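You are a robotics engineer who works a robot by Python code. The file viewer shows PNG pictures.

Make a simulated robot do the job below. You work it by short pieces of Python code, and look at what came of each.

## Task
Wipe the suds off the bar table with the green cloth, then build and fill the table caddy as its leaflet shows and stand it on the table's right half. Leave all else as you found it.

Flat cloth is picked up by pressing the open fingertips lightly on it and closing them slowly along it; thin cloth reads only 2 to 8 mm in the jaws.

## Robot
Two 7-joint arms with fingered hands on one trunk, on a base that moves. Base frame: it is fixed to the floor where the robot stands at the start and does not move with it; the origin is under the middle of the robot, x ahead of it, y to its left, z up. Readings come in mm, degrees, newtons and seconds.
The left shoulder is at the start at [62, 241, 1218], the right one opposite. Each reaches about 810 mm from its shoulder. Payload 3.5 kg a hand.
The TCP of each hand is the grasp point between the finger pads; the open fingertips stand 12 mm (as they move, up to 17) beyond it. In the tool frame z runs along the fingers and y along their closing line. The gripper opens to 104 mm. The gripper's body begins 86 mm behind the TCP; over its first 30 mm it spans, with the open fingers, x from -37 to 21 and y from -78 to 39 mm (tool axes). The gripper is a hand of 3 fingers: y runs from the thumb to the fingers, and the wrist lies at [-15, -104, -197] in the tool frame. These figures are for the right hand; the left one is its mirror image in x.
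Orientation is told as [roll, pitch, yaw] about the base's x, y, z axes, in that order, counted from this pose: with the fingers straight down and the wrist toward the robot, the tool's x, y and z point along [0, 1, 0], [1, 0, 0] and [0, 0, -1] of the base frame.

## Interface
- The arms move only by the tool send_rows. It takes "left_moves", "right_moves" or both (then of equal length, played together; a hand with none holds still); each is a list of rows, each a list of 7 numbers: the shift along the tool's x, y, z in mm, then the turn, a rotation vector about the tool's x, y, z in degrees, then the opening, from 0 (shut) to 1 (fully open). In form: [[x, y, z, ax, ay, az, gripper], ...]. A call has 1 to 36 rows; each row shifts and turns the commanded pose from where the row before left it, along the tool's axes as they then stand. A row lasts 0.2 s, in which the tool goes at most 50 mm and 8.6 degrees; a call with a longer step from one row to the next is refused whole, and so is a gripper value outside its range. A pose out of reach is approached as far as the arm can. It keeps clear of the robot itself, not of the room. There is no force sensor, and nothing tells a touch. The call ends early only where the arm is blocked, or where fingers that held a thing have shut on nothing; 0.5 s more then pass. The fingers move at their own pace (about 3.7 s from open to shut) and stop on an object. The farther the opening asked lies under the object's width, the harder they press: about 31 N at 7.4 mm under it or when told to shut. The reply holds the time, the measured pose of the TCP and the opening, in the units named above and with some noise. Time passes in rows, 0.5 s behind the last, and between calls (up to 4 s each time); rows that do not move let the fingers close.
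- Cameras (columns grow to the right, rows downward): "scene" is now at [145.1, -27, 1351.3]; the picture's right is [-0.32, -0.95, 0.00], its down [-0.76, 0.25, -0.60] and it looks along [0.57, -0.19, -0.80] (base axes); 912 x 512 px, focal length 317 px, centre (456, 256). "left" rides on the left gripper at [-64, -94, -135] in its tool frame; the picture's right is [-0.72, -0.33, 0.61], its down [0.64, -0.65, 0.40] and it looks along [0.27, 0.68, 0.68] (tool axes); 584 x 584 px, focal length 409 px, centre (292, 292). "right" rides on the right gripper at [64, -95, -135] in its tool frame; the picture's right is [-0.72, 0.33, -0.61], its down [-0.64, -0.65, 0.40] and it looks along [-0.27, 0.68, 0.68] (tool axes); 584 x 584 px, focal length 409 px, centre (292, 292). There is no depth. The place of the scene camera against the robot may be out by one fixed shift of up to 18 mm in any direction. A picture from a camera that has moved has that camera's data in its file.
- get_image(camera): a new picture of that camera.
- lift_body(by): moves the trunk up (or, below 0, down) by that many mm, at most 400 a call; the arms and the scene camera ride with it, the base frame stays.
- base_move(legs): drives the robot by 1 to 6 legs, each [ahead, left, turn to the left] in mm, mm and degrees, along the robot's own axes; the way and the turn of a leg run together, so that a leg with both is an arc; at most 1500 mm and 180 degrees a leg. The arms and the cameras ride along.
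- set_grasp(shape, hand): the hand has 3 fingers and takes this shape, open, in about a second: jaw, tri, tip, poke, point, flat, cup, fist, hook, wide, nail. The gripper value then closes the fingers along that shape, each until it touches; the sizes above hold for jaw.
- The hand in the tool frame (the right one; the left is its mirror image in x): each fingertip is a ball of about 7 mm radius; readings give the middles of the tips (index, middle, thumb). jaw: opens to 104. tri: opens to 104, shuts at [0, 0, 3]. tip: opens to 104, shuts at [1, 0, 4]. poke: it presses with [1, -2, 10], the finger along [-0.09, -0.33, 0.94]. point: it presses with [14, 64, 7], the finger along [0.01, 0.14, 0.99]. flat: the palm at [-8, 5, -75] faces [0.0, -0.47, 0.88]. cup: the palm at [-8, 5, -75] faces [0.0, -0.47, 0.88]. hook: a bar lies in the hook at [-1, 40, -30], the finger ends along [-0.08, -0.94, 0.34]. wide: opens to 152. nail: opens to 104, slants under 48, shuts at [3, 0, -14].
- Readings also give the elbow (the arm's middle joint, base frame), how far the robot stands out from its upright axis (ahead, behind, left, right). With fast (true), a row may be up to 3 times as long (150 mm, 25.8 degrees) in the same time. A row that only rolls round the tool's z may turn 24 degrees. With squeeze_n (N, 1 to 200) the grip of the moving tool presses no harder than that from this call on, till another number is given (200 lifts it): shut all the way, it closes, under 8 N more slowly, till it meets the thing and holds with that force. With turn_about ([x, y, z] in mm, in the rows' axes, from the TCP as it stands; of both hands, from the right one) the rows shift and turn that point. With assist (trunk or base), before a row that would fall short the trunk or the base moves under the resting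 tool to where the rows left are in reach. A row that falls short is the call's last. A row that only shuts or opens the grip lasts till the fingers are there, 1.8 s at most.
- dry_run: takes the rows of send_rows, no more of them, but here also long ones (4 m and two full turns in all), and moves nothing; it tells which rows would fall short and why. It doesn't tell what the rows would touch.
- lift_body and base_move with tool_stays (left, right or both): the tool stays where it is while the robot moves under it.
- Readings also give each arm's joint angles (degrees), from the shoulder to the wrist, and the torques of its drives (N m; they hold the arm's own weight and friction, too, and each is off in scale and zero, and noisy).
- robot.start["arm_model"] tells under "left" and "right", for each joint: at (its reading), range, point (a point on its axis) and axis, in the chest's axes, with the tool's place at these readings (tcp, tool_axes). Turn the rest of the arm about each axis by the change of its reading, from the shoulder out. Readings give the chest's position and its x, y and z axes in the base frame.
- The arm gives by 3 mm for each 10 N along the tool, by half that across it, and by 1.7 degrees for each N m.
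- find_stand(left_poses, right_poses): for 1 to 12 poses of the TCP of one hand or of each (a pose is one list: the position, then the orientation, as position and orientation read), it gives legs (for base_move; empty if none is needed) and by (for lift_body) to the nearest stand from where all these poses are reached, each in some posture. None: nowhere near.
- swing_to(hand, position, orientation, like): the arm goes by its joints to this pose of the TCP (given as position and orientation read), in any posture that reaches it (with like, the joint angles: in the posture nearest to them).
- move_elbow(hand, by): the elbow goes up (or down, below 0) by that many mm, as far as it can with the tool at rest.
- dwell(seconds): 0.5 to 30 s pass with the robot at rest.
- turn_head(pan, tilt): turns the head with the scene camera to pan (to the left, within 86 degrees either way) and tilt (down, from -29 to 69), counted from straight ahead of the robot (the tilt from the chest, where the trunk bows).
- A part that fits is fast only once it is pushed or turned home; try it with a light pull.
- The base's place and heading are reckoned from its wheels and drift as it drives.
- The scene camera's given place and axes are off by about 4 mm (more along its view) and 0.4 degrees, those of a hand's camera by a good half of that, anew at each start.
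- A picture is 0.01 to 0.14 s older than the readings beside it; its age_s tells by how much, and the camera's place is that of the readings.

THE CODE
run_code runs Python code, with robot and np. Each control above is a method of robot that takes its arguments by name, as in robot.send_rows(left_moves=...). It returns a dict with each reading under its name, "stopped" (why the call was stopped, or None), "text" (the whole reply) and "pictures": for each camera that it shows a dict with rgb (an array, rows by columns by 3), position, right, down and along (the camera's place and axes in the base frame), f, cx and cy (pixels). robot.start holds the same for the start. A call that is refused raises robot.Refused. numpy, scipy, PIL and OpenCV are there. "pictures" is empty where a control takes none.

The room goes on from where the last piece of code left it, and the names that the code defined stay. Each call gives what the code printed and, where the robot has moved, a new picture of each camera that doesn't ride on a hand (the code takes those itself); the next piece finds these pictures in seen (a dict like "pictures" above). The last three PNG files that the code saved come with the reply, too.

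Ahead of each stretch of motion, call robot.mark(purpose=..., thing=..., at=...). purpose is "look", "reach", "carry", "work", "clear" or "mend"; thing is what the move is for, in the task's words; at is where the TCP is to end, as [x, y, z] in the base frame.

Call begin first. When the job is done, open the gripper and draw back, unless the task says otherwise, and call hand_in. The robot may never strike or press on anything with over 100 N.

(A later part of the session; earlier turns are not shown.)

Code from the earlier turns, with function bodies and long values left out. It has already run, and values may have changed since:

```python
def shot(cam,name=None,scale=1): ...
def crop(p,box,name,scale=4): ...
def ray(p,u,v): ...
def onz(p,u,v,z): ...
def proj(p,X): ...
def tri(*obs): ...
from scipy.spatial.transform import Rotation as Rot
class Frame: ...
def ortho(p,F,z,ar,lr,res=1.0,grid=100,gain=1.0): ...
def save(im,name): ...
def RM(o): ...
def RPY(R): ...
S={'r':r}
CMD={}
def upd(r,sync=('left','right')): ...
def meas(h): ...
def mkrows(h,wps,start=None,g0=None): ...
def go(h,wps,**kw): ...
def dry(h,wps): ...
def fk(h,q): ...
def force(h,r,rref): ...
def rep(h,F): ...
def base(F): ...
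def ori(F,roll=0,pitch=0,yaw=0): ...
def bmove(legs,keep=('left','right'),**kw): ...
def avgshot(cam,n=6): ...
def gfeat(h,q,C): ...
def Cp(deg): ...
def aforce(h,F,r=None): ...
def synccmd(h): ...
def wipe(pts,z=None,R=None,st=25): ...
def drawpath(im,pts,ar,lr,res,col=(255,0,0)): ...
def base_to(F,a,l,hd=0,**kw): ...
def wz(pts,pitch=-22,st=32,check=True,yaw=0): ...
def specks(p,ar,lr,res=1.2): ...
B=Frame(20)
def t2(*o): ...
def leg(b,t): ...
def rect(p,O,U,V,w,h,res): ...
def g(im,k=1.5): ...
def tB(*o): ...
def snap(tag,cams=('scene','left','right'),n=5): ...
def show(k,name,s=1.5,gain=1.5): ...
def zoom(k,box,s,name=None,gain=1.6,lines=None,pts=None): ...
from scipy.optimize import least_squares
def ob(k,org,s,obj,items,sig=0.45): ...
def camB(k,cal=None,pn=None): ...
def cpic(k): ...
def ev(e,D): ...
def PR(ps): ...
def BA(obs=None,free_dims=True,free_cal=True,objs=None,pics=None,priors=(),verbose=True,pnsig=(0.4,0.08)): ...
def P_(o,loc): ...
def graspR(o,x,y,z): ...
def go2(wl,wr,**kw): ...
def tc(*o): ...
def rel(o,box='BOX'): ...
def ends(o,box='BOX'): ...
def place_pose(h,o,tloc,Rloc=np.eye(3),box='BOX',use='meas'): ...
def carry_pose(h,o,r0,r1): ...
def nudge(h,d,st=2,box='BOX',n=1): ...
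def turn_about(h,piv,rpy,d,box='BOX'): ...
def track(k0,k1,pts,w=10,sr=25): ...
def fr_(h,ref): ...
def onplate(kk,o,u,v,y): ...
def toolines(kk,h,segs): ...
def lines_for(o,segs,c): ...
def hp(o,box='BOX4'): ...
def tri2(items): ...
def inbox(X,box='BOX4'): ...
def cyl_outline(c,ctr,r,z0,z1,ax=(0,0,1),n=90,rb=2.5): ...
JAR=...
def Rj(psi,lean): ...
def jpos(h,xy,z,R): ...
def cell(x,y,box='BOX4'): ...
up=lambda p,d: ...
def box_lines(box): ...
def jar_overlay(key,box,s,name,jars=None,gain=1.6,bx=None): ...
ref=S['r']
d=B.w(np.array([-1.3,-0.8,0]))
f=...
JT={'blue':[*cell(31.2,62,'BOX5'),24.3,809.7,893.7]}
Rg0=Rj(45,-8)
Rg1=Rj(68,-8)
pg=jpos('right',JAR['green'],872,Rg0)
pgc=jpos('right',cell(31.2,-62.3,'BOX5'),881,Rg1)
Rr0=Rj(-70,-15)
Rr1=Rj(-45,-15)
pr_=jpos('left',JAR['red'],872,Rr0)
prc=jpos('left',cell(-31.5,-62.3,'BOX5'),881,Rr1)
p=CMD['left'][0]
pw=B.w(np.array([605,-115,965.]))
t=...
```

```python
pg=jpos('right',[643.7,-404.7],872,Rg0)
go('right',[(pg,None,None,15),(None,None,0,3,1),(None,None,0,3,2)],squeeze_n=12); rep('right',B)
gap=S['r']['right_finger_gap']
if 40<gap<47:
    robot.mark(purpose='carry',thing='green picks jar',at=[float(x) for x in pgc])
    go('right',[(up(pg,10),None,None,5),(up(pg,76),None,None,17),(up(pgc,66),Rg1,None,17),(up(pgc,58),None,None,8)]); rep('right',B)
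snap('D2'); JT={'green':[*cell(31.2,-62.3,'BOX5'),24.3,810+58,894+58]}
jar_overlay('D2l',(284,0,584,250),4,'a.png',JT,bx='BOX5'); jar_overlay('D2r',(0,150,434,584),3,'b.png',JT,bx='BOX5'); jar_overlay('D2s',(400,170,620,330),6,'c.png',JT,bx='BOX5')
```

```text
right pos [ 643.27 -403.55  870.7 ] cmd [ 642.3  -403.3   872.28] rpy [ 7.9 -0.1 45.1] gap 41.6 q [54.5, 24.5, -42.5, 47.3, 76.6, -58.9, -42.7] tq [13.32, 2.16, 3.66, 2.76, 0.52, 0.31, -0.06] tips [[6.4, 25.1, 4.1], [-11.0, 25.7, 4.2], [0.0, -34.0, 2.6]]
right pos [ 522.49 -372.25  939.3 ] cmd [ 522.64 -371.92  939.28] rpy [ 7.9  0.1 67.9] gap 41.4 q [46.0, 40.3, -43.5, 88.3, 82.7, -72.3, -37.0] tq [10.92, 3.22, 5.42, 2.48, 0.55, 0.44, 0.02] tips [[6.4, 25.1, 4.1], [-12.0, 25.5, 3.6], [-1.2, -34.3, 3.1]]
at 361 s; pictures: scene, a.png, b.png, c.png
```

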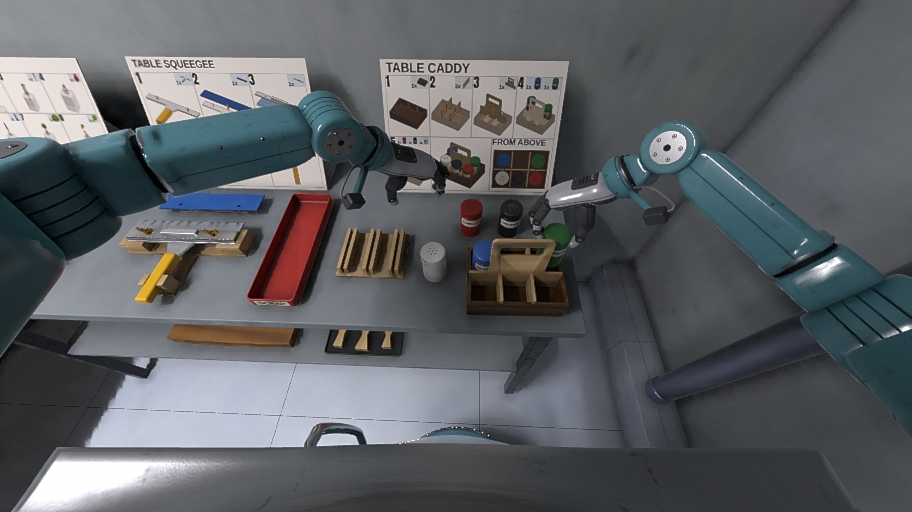

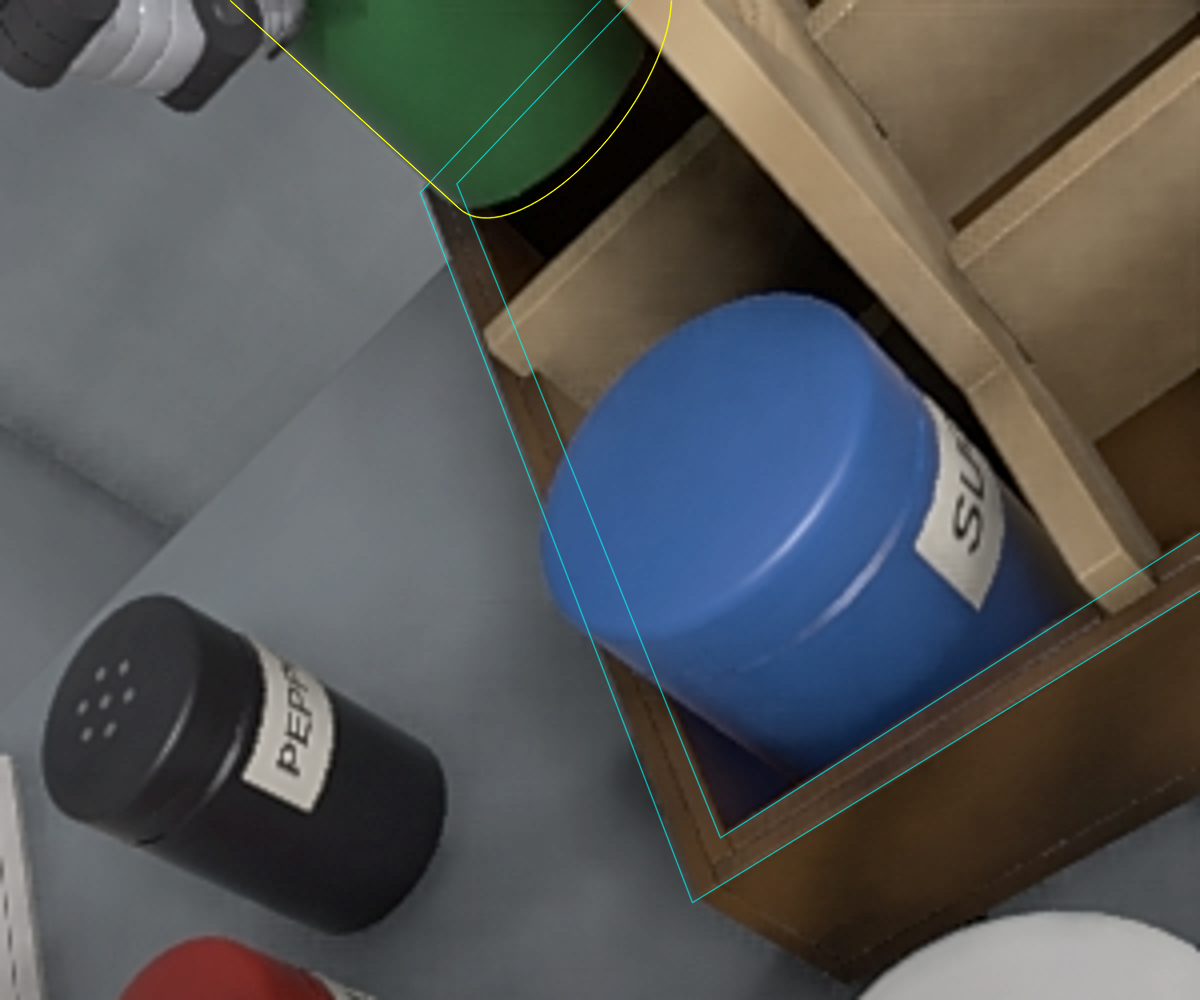

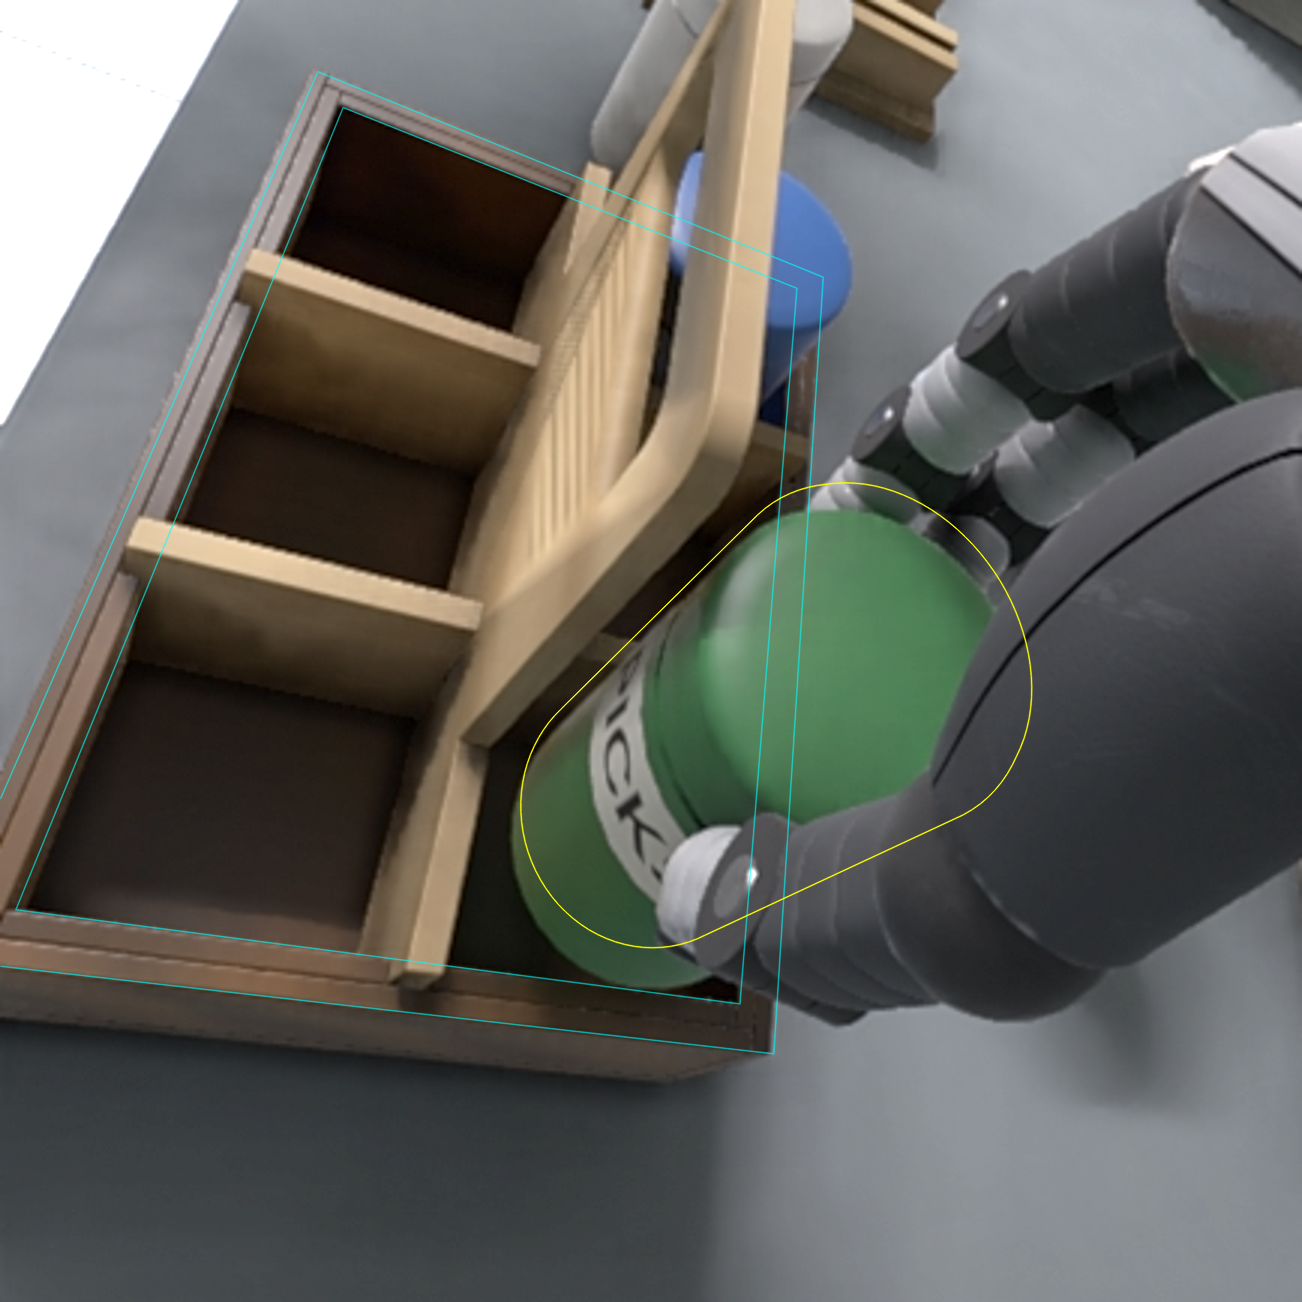

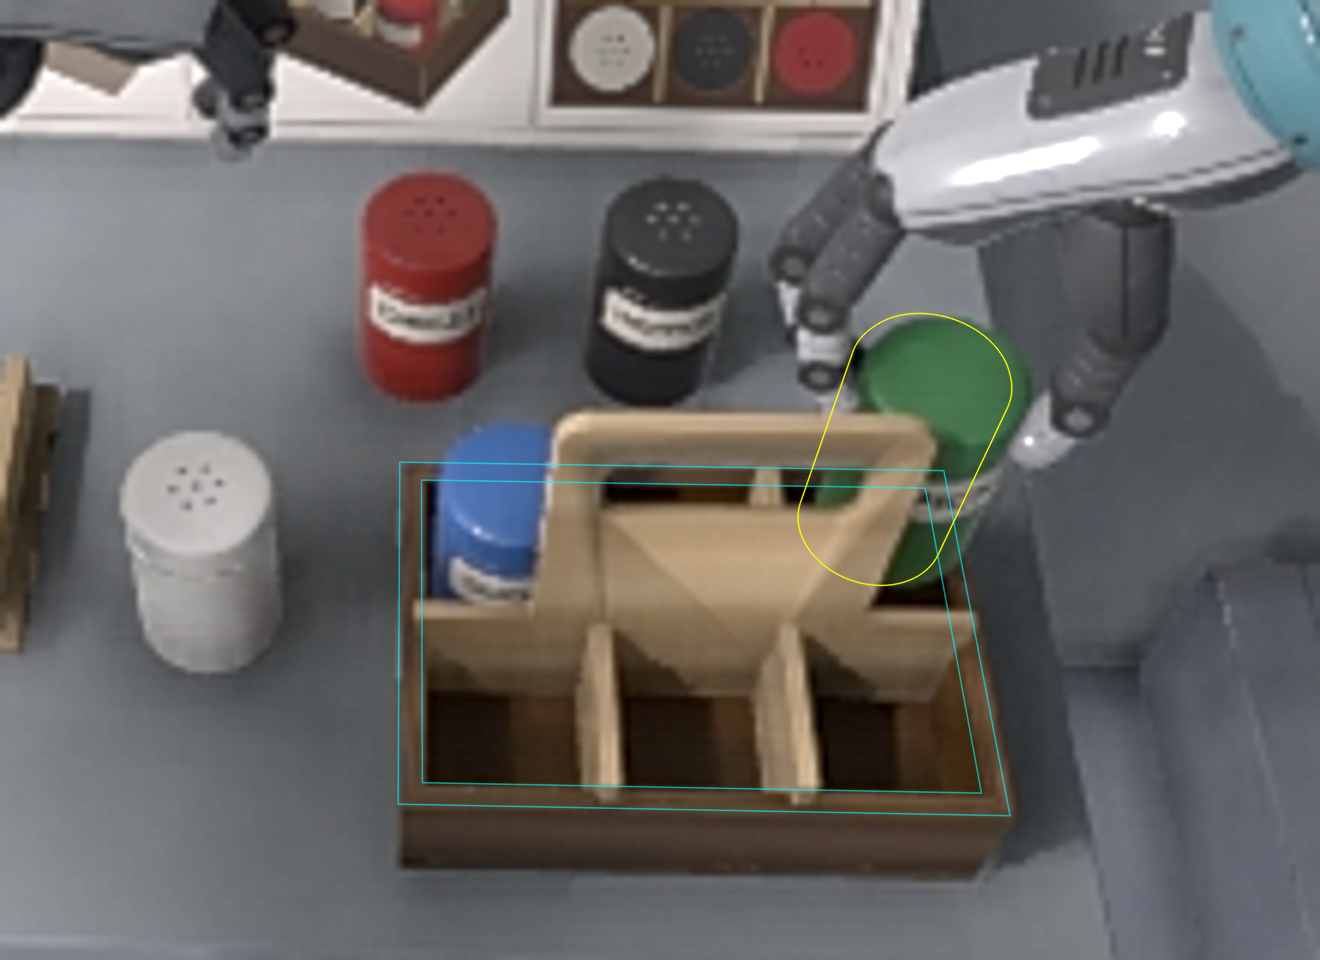

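```python
def fit_jar(pts,j0,centers=()):
    cams={k_:cpic(k_) for k_,_,_,_ in pts}
    def res(x):
        out=[]
        for k_,org,s_,uvs in pts:
            h=cyl_outline(cams[k_],x[:2],24.3,x[2],x[2]+84,ax=(x[3],x[4],1),n=180).astype(np.float64)
            a=h; b=np.roll(h,-1,0); e=b-a; n_=np.c_[e[:,1],-e[:,0]]; n_/=np.linalg.norm(n_,axis=1)[:,None]+1e-9
            if ((h.mean(0)-a)*n_).sum(1).mean()>0: n_=-n_
            for u,v in uvs: out.append(((np.array(org)+np.array([u,v])/s_-a)*n_).sum(1).max()/0.7)
        for k_,org,s_,(u,v) in centers:
            ax=np.array([x[3],x[4],1]);ax/=np.linalg.norm(ax)
            out+=list((proj(cpic(k_),x[:3]+84*ax)-np.array(org)-np.array([u,v])/s_)/0.5)
        return np.array(out+[(x[2]-j0[3])/1.0,x[3]/0.04,x[4]/0.04])
    x0=np.array([j0[0],j0[1],j0[3],0,0.]); sc=np.array([1,1,1,.01,.01])
    def jac(y): return np.array([(res(x0+sc*(y+0.1*e))-res(x0+sc*(y-0.1*e)))/0.2 for e in np.eye(5)]).T
    s=least_squares(lambda y:res(x0+sc*y),np.zeros(5),jac,loss='soft_l1'); x=x0+sc*s.x
    print('offset',x[:3]-x0[:3],'tilt deg',np.degrees(x[3:]),'rms',np.sqrt((s.fun**2).mean())); return x
xg=fit_jar([('D2r',(0,150),3,[(512,850),(530,918),(580,968),(650,988),(700,980),(540,758),(620,662),(700,580),(760,525),(840,510),(920,534),(985,598)]),
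 ('D2l',(284,0),4,[(320,72),(400,145),(480,206),(540,182),(600,128),(640,66)]),
 ('D2s',(400,170),6,[(935,317),(1010,350),(1030,400),(865,360),(815,500),(990,505),(960,565),(910,588)])],JT['green'])
def jar_fix(h,x,target_xy):
    p,R=CMD[h]; ax=np.array([x[3],x[4],1]); ax/=np.linalg.norm(ax); Q=Rot.from_rotvec(np.cross(ax,[0,0,1])).as_matrix()
    t=np.array([*target_xy,x[2]]); return B.w(t+Q@(B.l(p)-x[:3])),B.R@Q@B.R.T@R
p,R=jar_fix('right',xg,JT['green'][:2]); print(B.l(p),RPY(R))
```

```text
offset [ 0.04 -6.41 -0.78] tilt deg [-1.34  1.87] rms 1.1446791896561834
[ 524.29 -367.87  939.5 ] [ 9.94 -1.23 87.98]
at 361 s; pictures: none, as the robot has not moved
```

```python
go('right',[(up(p,-4),R,None,4,2)]); ref=S['r']
snap('E2'); JT={'green':[*cell(31.2,-62.3,'BOX5'),24.3,809.3+54,893.3+54]}
jar_overlay('E2l',(284,0,584,250),4,'a.png',JT,bx='BOX5'); jar_overlay('E2r',(0,150,434,584),3,'b.png',JT,bx='BOX5'); jar_overlay('E2s',(400,170,620,330),6,'c.png',JT,bx='BOX5')
```

```text
at 362 s; pictures: scene, a.png, b.png, c.png
```

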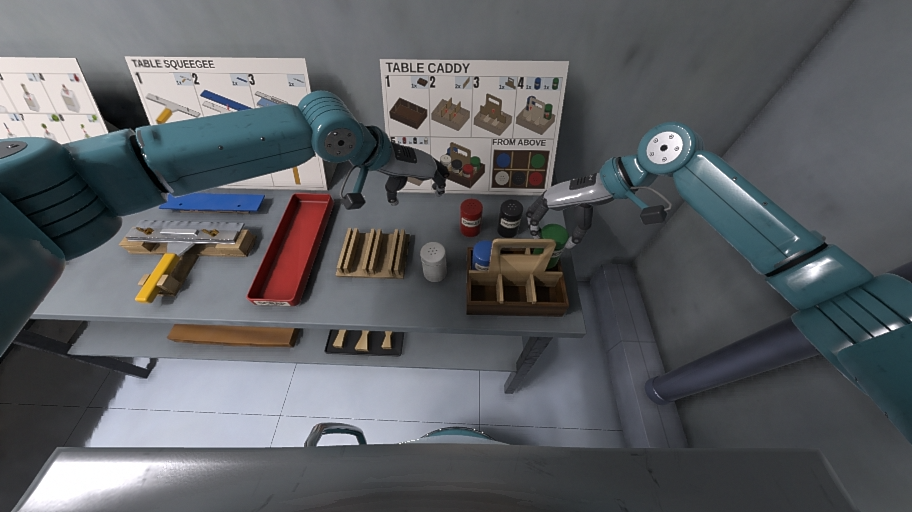

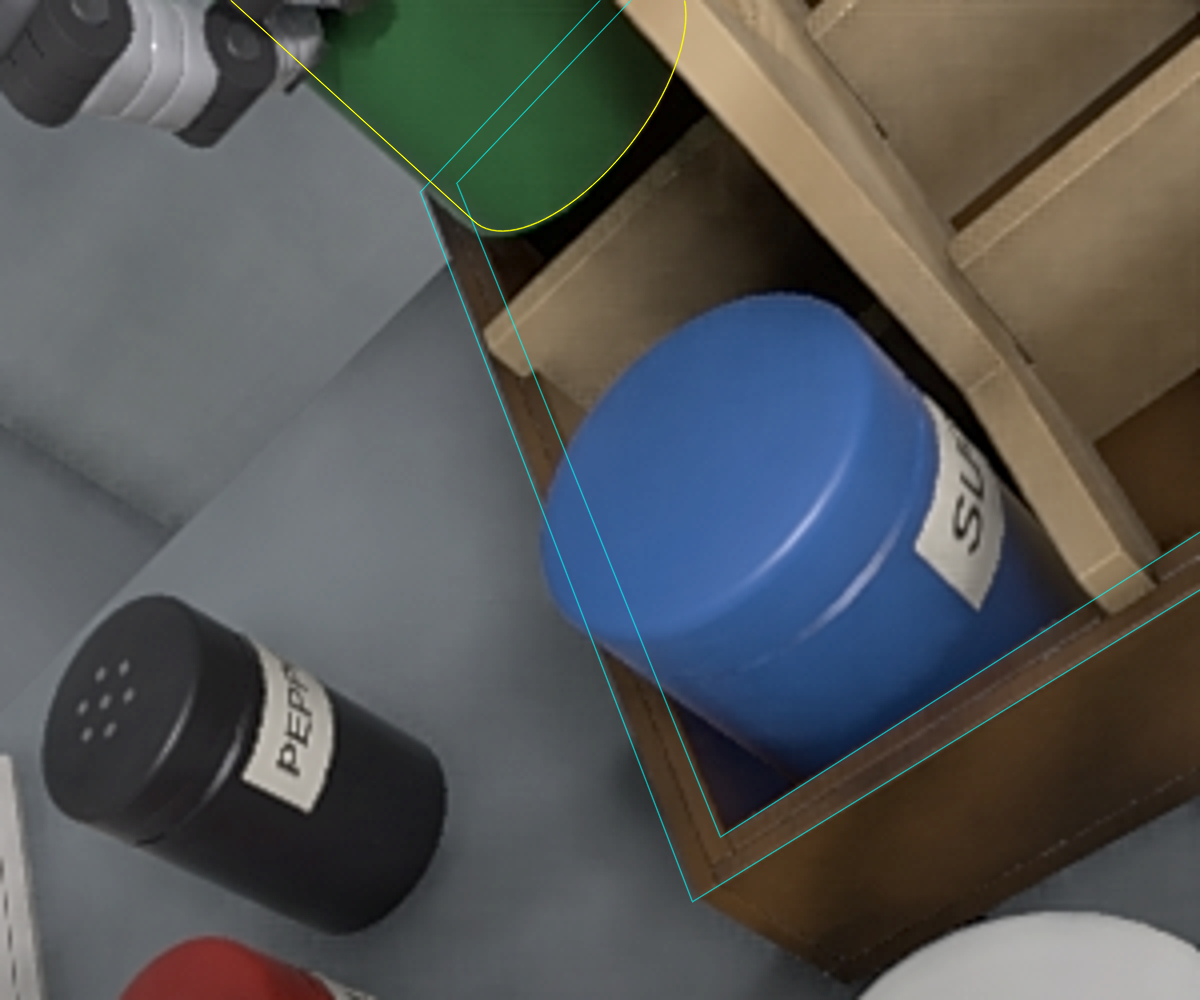

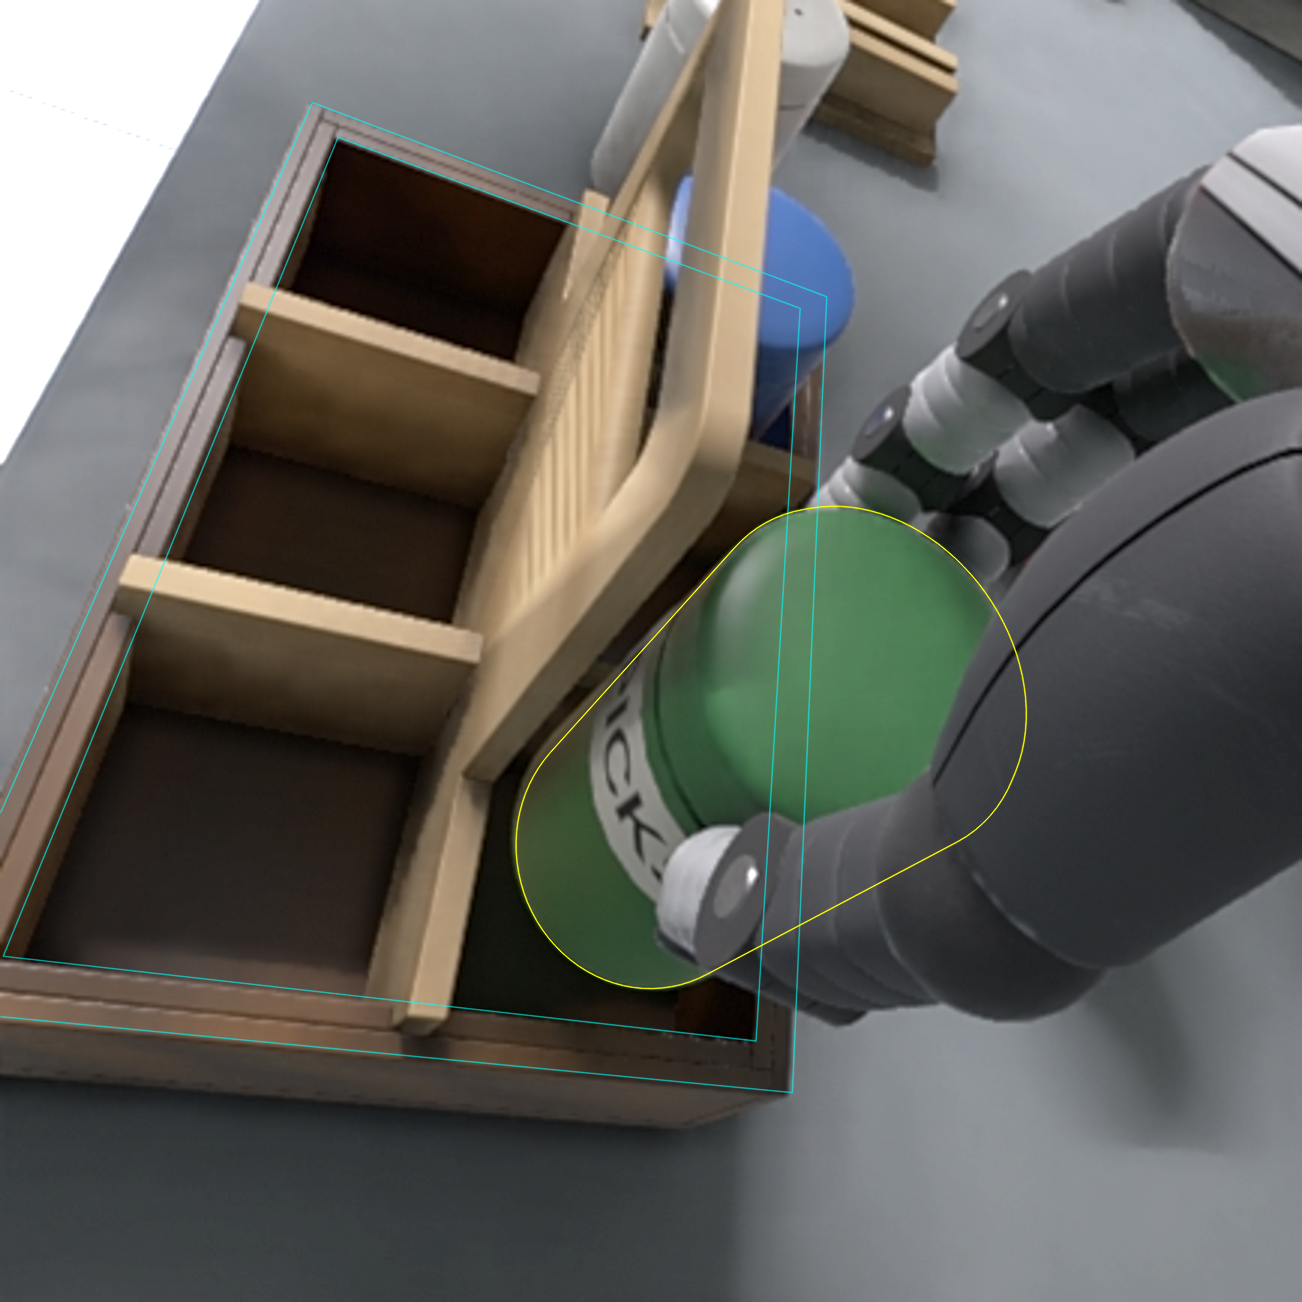

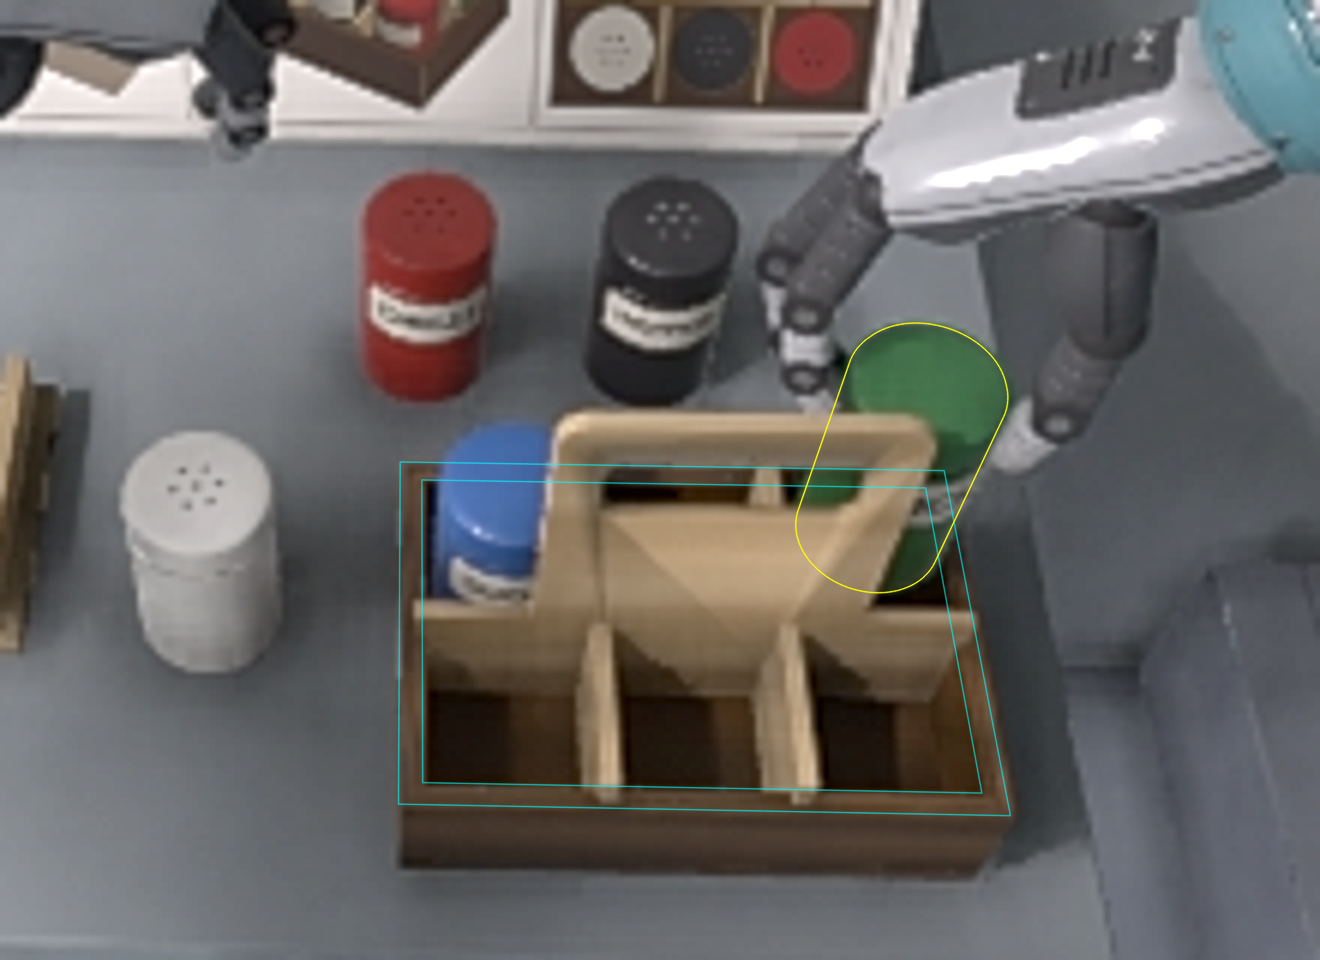

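```python
p,R=CMD['right']
go('right',[(up(p,-22),None,None,6)]); f=fr_('right',ref)
if f[2]<3:
    go('right',[(up(p,-48),None,None,9),(up(p,-54.5),None,None,3.3)]); f=fr_('right',ref)
Rk0=Rj(78,12); Rk1=Rj(88.7,12)
pk=jpos('right',[646.5,-315],872,Rk0); pkc=jpos('right',cell(-31.5,-0.3,'BOX5'),881,Rk1)
p=CMD['right'][0]
print(dry('right',[(up(p,52),None,None,45),(up(pk,55),Rk0,None,45),(pk,None,None,45),(up(pk,190),None,None,48),(up(pkc,181),Rk1,None,48),(pkc,None,None,48)])[:300])
snap('F2'); JT={'green':[*cell(31.2,-62.3,'BOX5'),24.3,809.7,893.7]}
jar_overlay('F2r',(0,150,434,584),2.5,'b.png',JT,bx='BOX5'); jar_overlay('F2l',(284,0,584,250),3,'a.png',JT,bx='BOX5')
```

```text
[ 524.54 -366.61  914.1 ] [ 524.29 -367.87  913.5 ] F [-0.42 -0.64  1.57] [[6.4, 25.1, 4.1], [-12.0, 25.5, 3.6], [-1.2, -34.3, 3.1]]
[ 524.13 -367.74  880.5 ] [ 524.29 -367.87  881.  ] F [-0.02 -0.6   1.7 ] [[6.4, 25.1, 4.1], [-12.0, 25.5, 3.6], [-1.2, -34.3, 3.1]]
every row is in reach
right fingertips at the last pose, as now bent (base frame): [[527.0, -110.0, 876.0], [543.0, -104.0, 879.0], [552.0, -164.0, 878.0]]
at 364 s; pictures: scene, b.png, a.png
```

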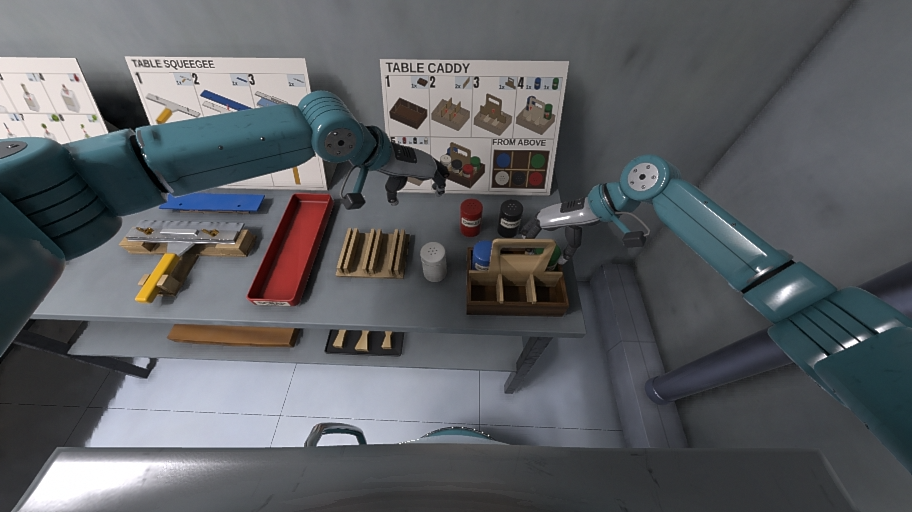

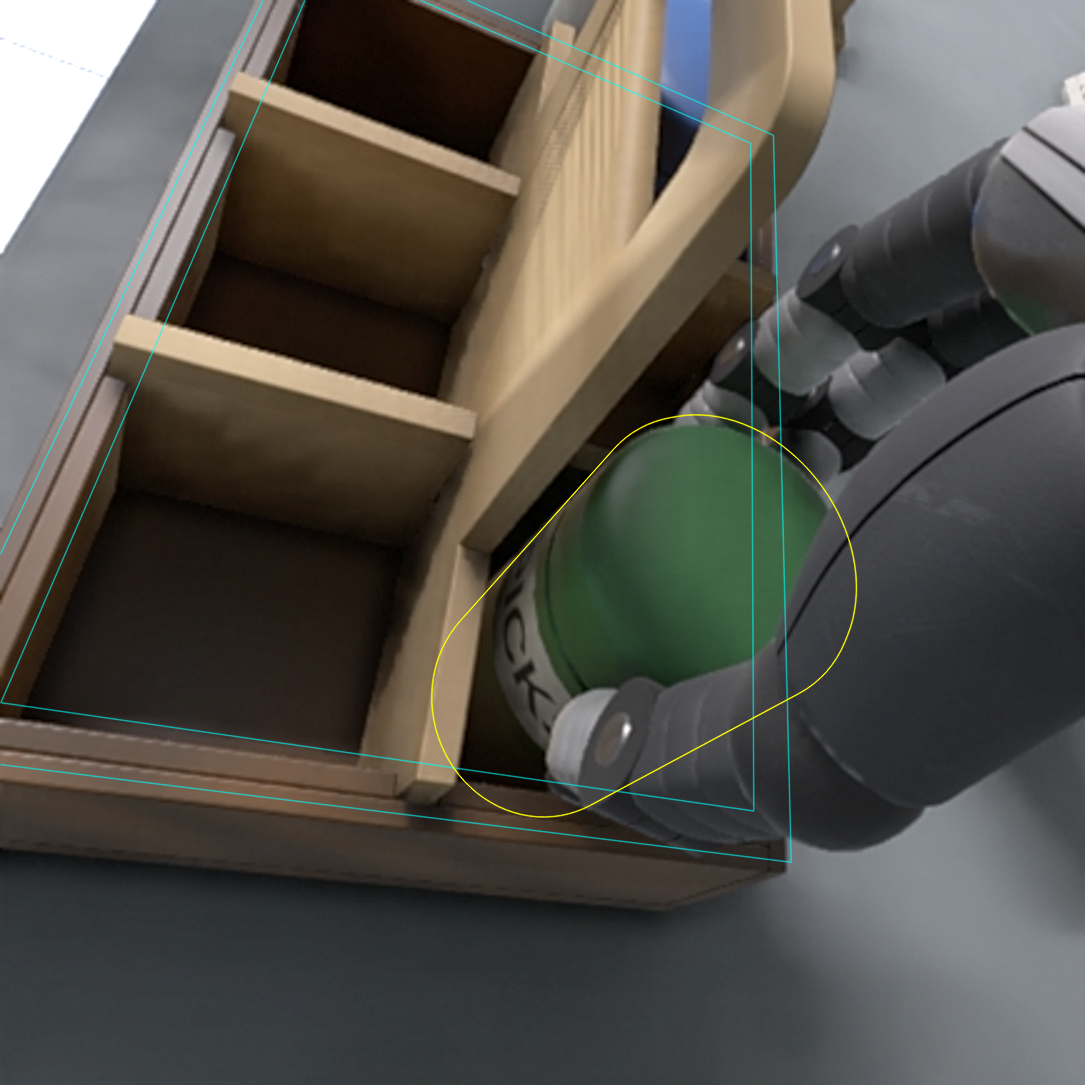

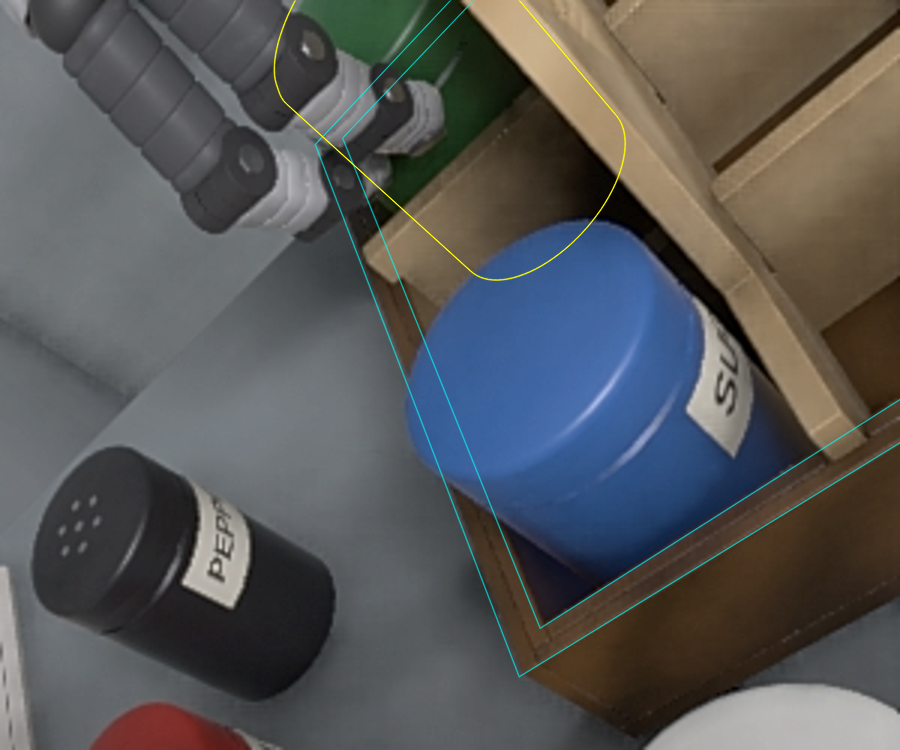

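```python
robot.mark(purpose='clear',thing='green picks jar',at=[float(x) for x in up(p,52)])
go('right',[(None,None,0.63,3,1),(up(p,52),None,0.66,14)])
robot.mark(purpose='reach',thing='black pepper shaker',at=[float(x) for x in pk])
go('right',[(up(pk,52),Rk0,None,25),(up(pk,38),None,None,14)]); rep('right',B)
snap('G2'); JAR['green']=JT['green']; JAR['black'][:2]=[646.5,-315]
jar_overlay('G2r',(0,0,584,584),2.2,'b.png',bx='BOX5'); jar_overlay('G2l',(184,0,584,350),3,'a.png',bx='BOX5')
```

```text
right pos [ 642.78 -313.98  909.  ] cmd [ 644.59 -314.59  909.58] rpy [-11.9   0.   78.1] gap 69.4 q [56.8, 20.7, -49.1, 59.7, 73.3, -61.2, -62.8] tq [13.5, 0.91, 4.14, 2.62, 0.4, 0.52, 0.0] tips [[5.8, 40.6, 4.6], [-10.4, 41.5, 3.7], [-0.4, -42.4, 3.0]]
at 368 s; pictures: scene, b.png, a.png
```

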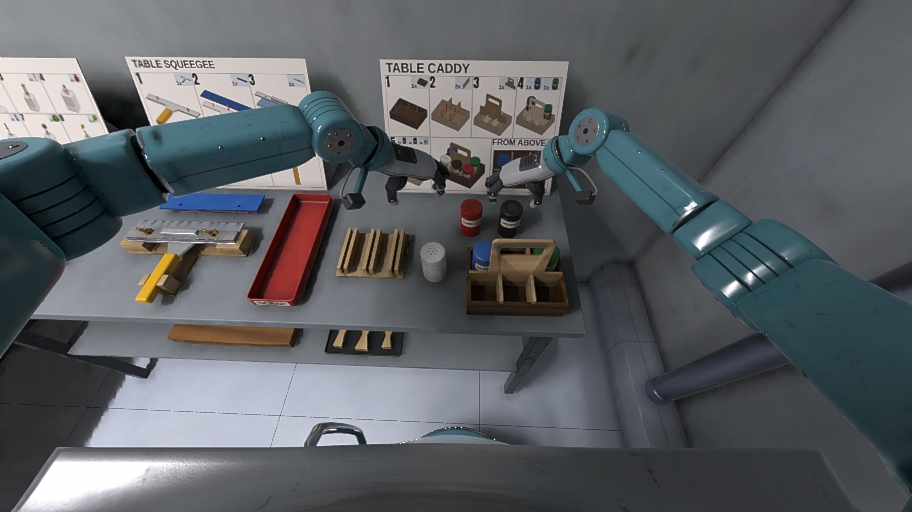

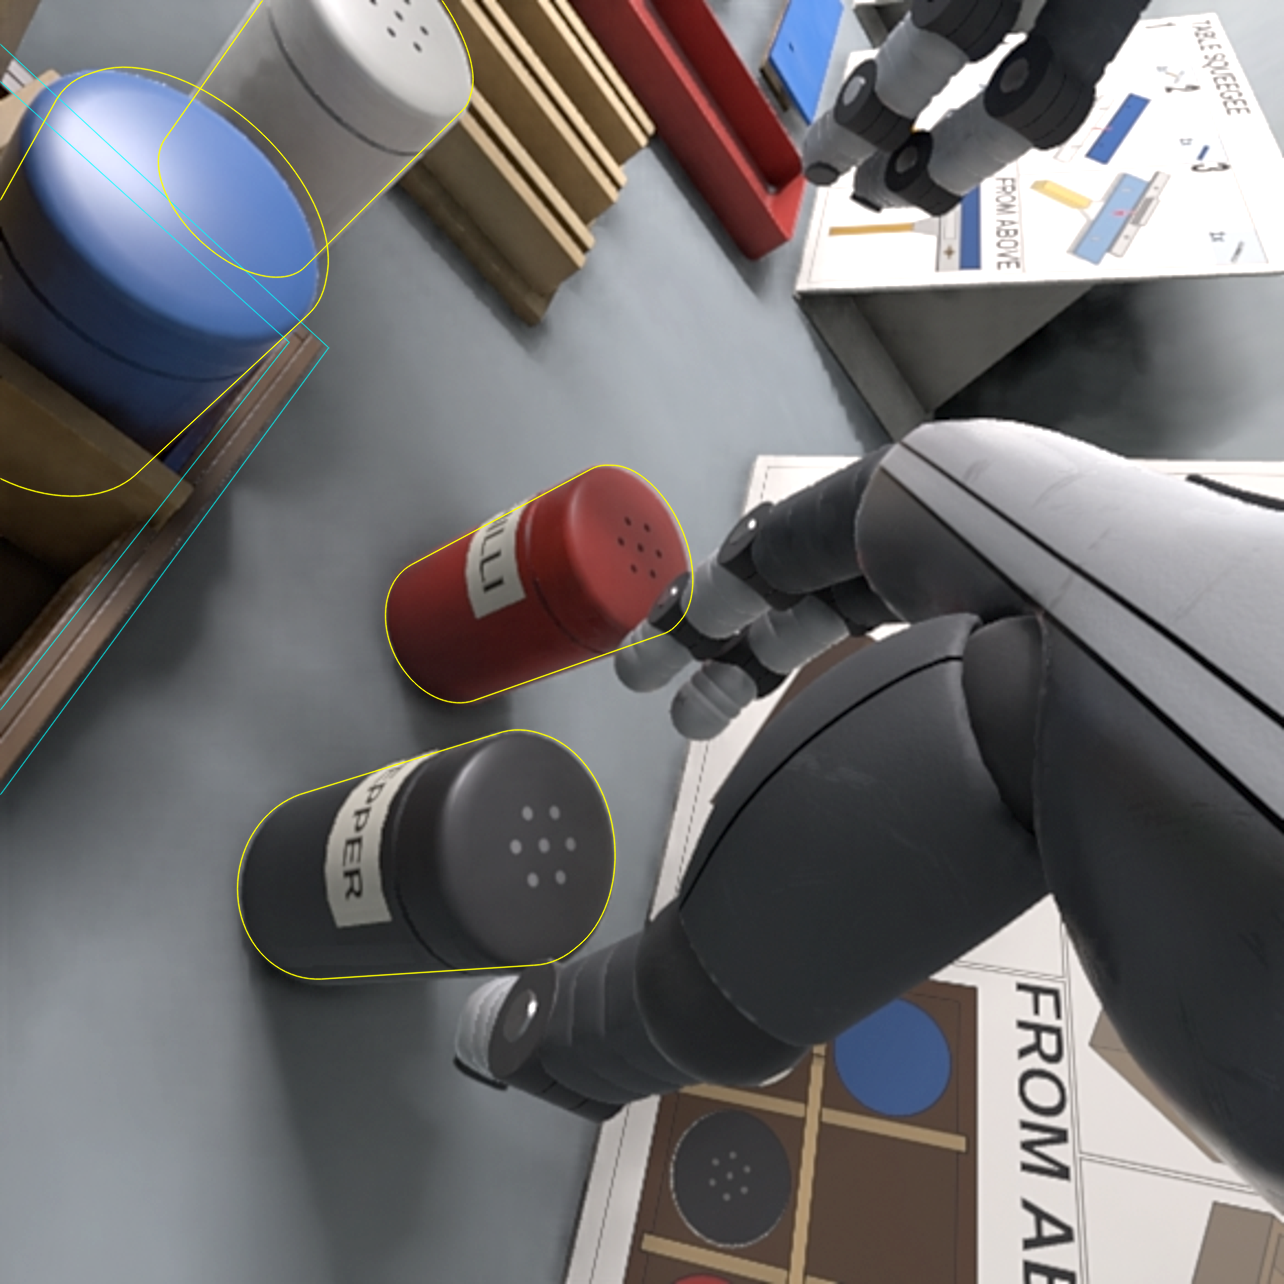

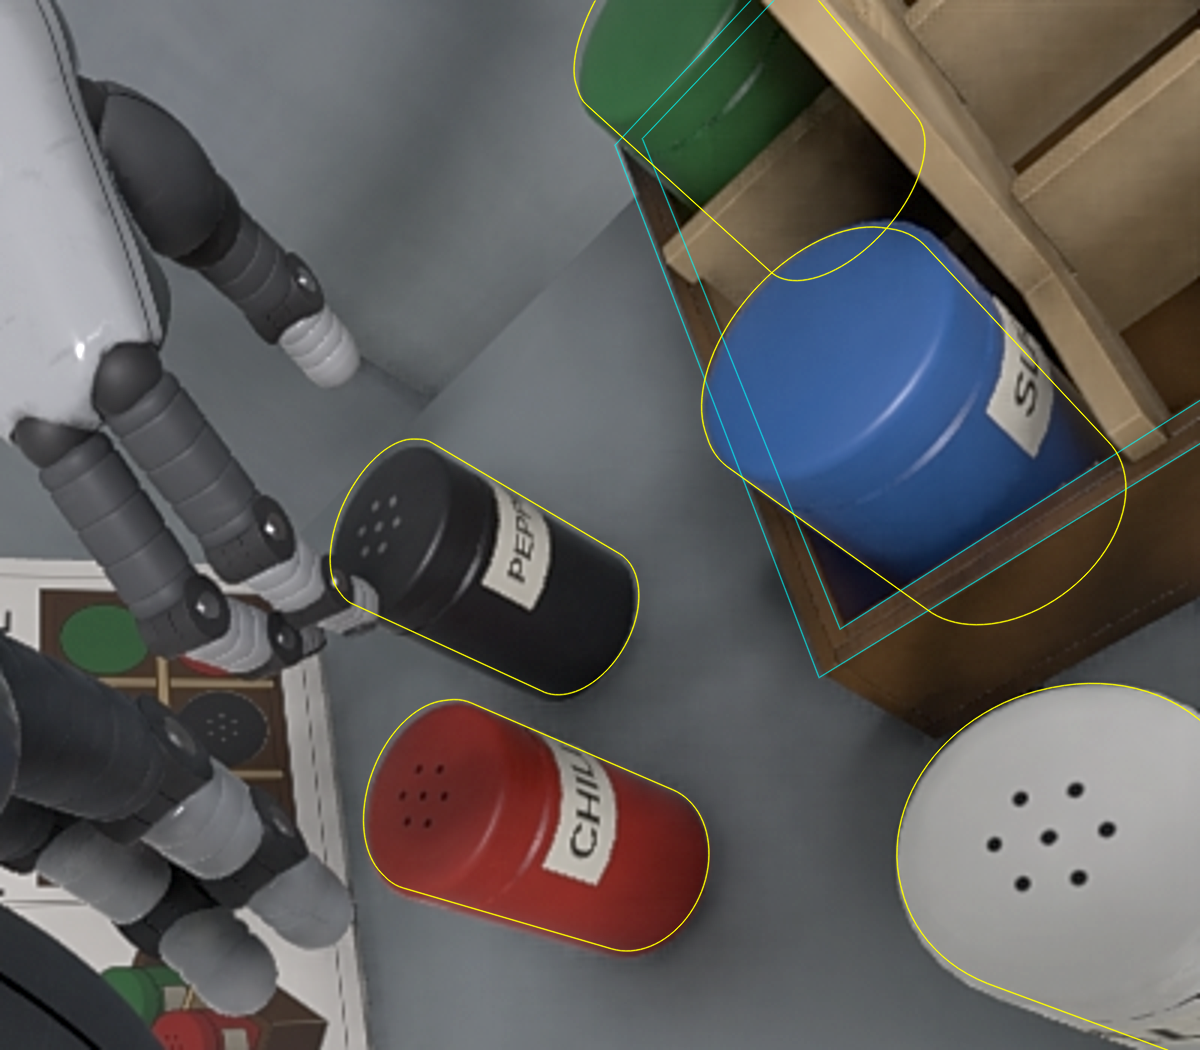

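```python
pk=jpos('right',[646.8,-314.5],872,Rk0)
go('right',[(pk,None,None,14),(None,None,0,3,1),(None,None,0,3,1)],squeeze_n=12); rep('right',B)
gap=S['r']['right_finger_gap']
def jar_in_tool(h):
    t=np.array(S['r'][h+'_fingertips']); m=(t[0]+t[1])/2; return (m[1]+t[2][1])/2+0.4
Bv=lambda *v: B.w(np.array(v,float))
if 39<gap<47:
    pkc=jpos('right',cell(-31.5,-0.3,'BOX5'),881,Rk1)-Rk1[:,1]*jar_in_tool('right')
    robot.mark(purpose='carry',thing='black pepper shaker',at=[float(x) for x in pkc])
    go('right',[(up(pk,10),None,None,5),(pk+Bv(-15,0,100),None,None,19),(pk+Bv(-60,0,170),None,None,21),(pkc+Bv(75,0,181),Rk1,None,20),(pkc+Bv(0,0,181),None,None,20),(pkc+Bv(-14,0,160),None,None,14),(pkc+Bv(-6,0,75),None,None,18),(pkc+Bv(-4,0,60),None,None,8)]); rep('right',B)
snap('H2'); JT={'black':[*cell(-31.5,-0.3,'BOX5'),24.3,809.5+60,893.5+60]}
jar_overlay('H2r',(0,150,434,584),3,'b.png',JT,bx='BOX5',gain=2.2); jar_overlay('H2s',(400,190,620,350),6,'c.png',JT,bx='BOX5',gain=2.2)
```

```text
right pos [ 643.91 -314.07  870.4 ] cmd [ 644.89 -314.09  871.58] rpy [-11.8   0.   78.2] gap 43.2 q [55.3, 17.4, -48.7, 51.6, 74.0, -57.5, -69.5] tq [13.88, -0.19, 4.11, 2.77, 0.57, 0.43, -0.1] tips [[5.5, 27.2, 4.2], [-11.7, 27.6, 4.6], [-0.8, -31.8, 3.2]]
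right pos [ 457.84 -307.22  940.1 ] cmd [ 457.27 -307.43  940.58] rpy [-11.8   0.2  88.6] gap 42.5 q [39.7, 43.3, -49.7, 114.0, 68.5, -65.0, -41.0] tq [8.77, 3.16, 5.37, 2.46, 0.35, 0.64, -0.07] tips [[5.5, 27.2, 4.2], [-11.7, 27.6, 4.6], [-0.8, -31.8, 3.2]]
at 377 s; pictures: scene, b.png, c.png
```

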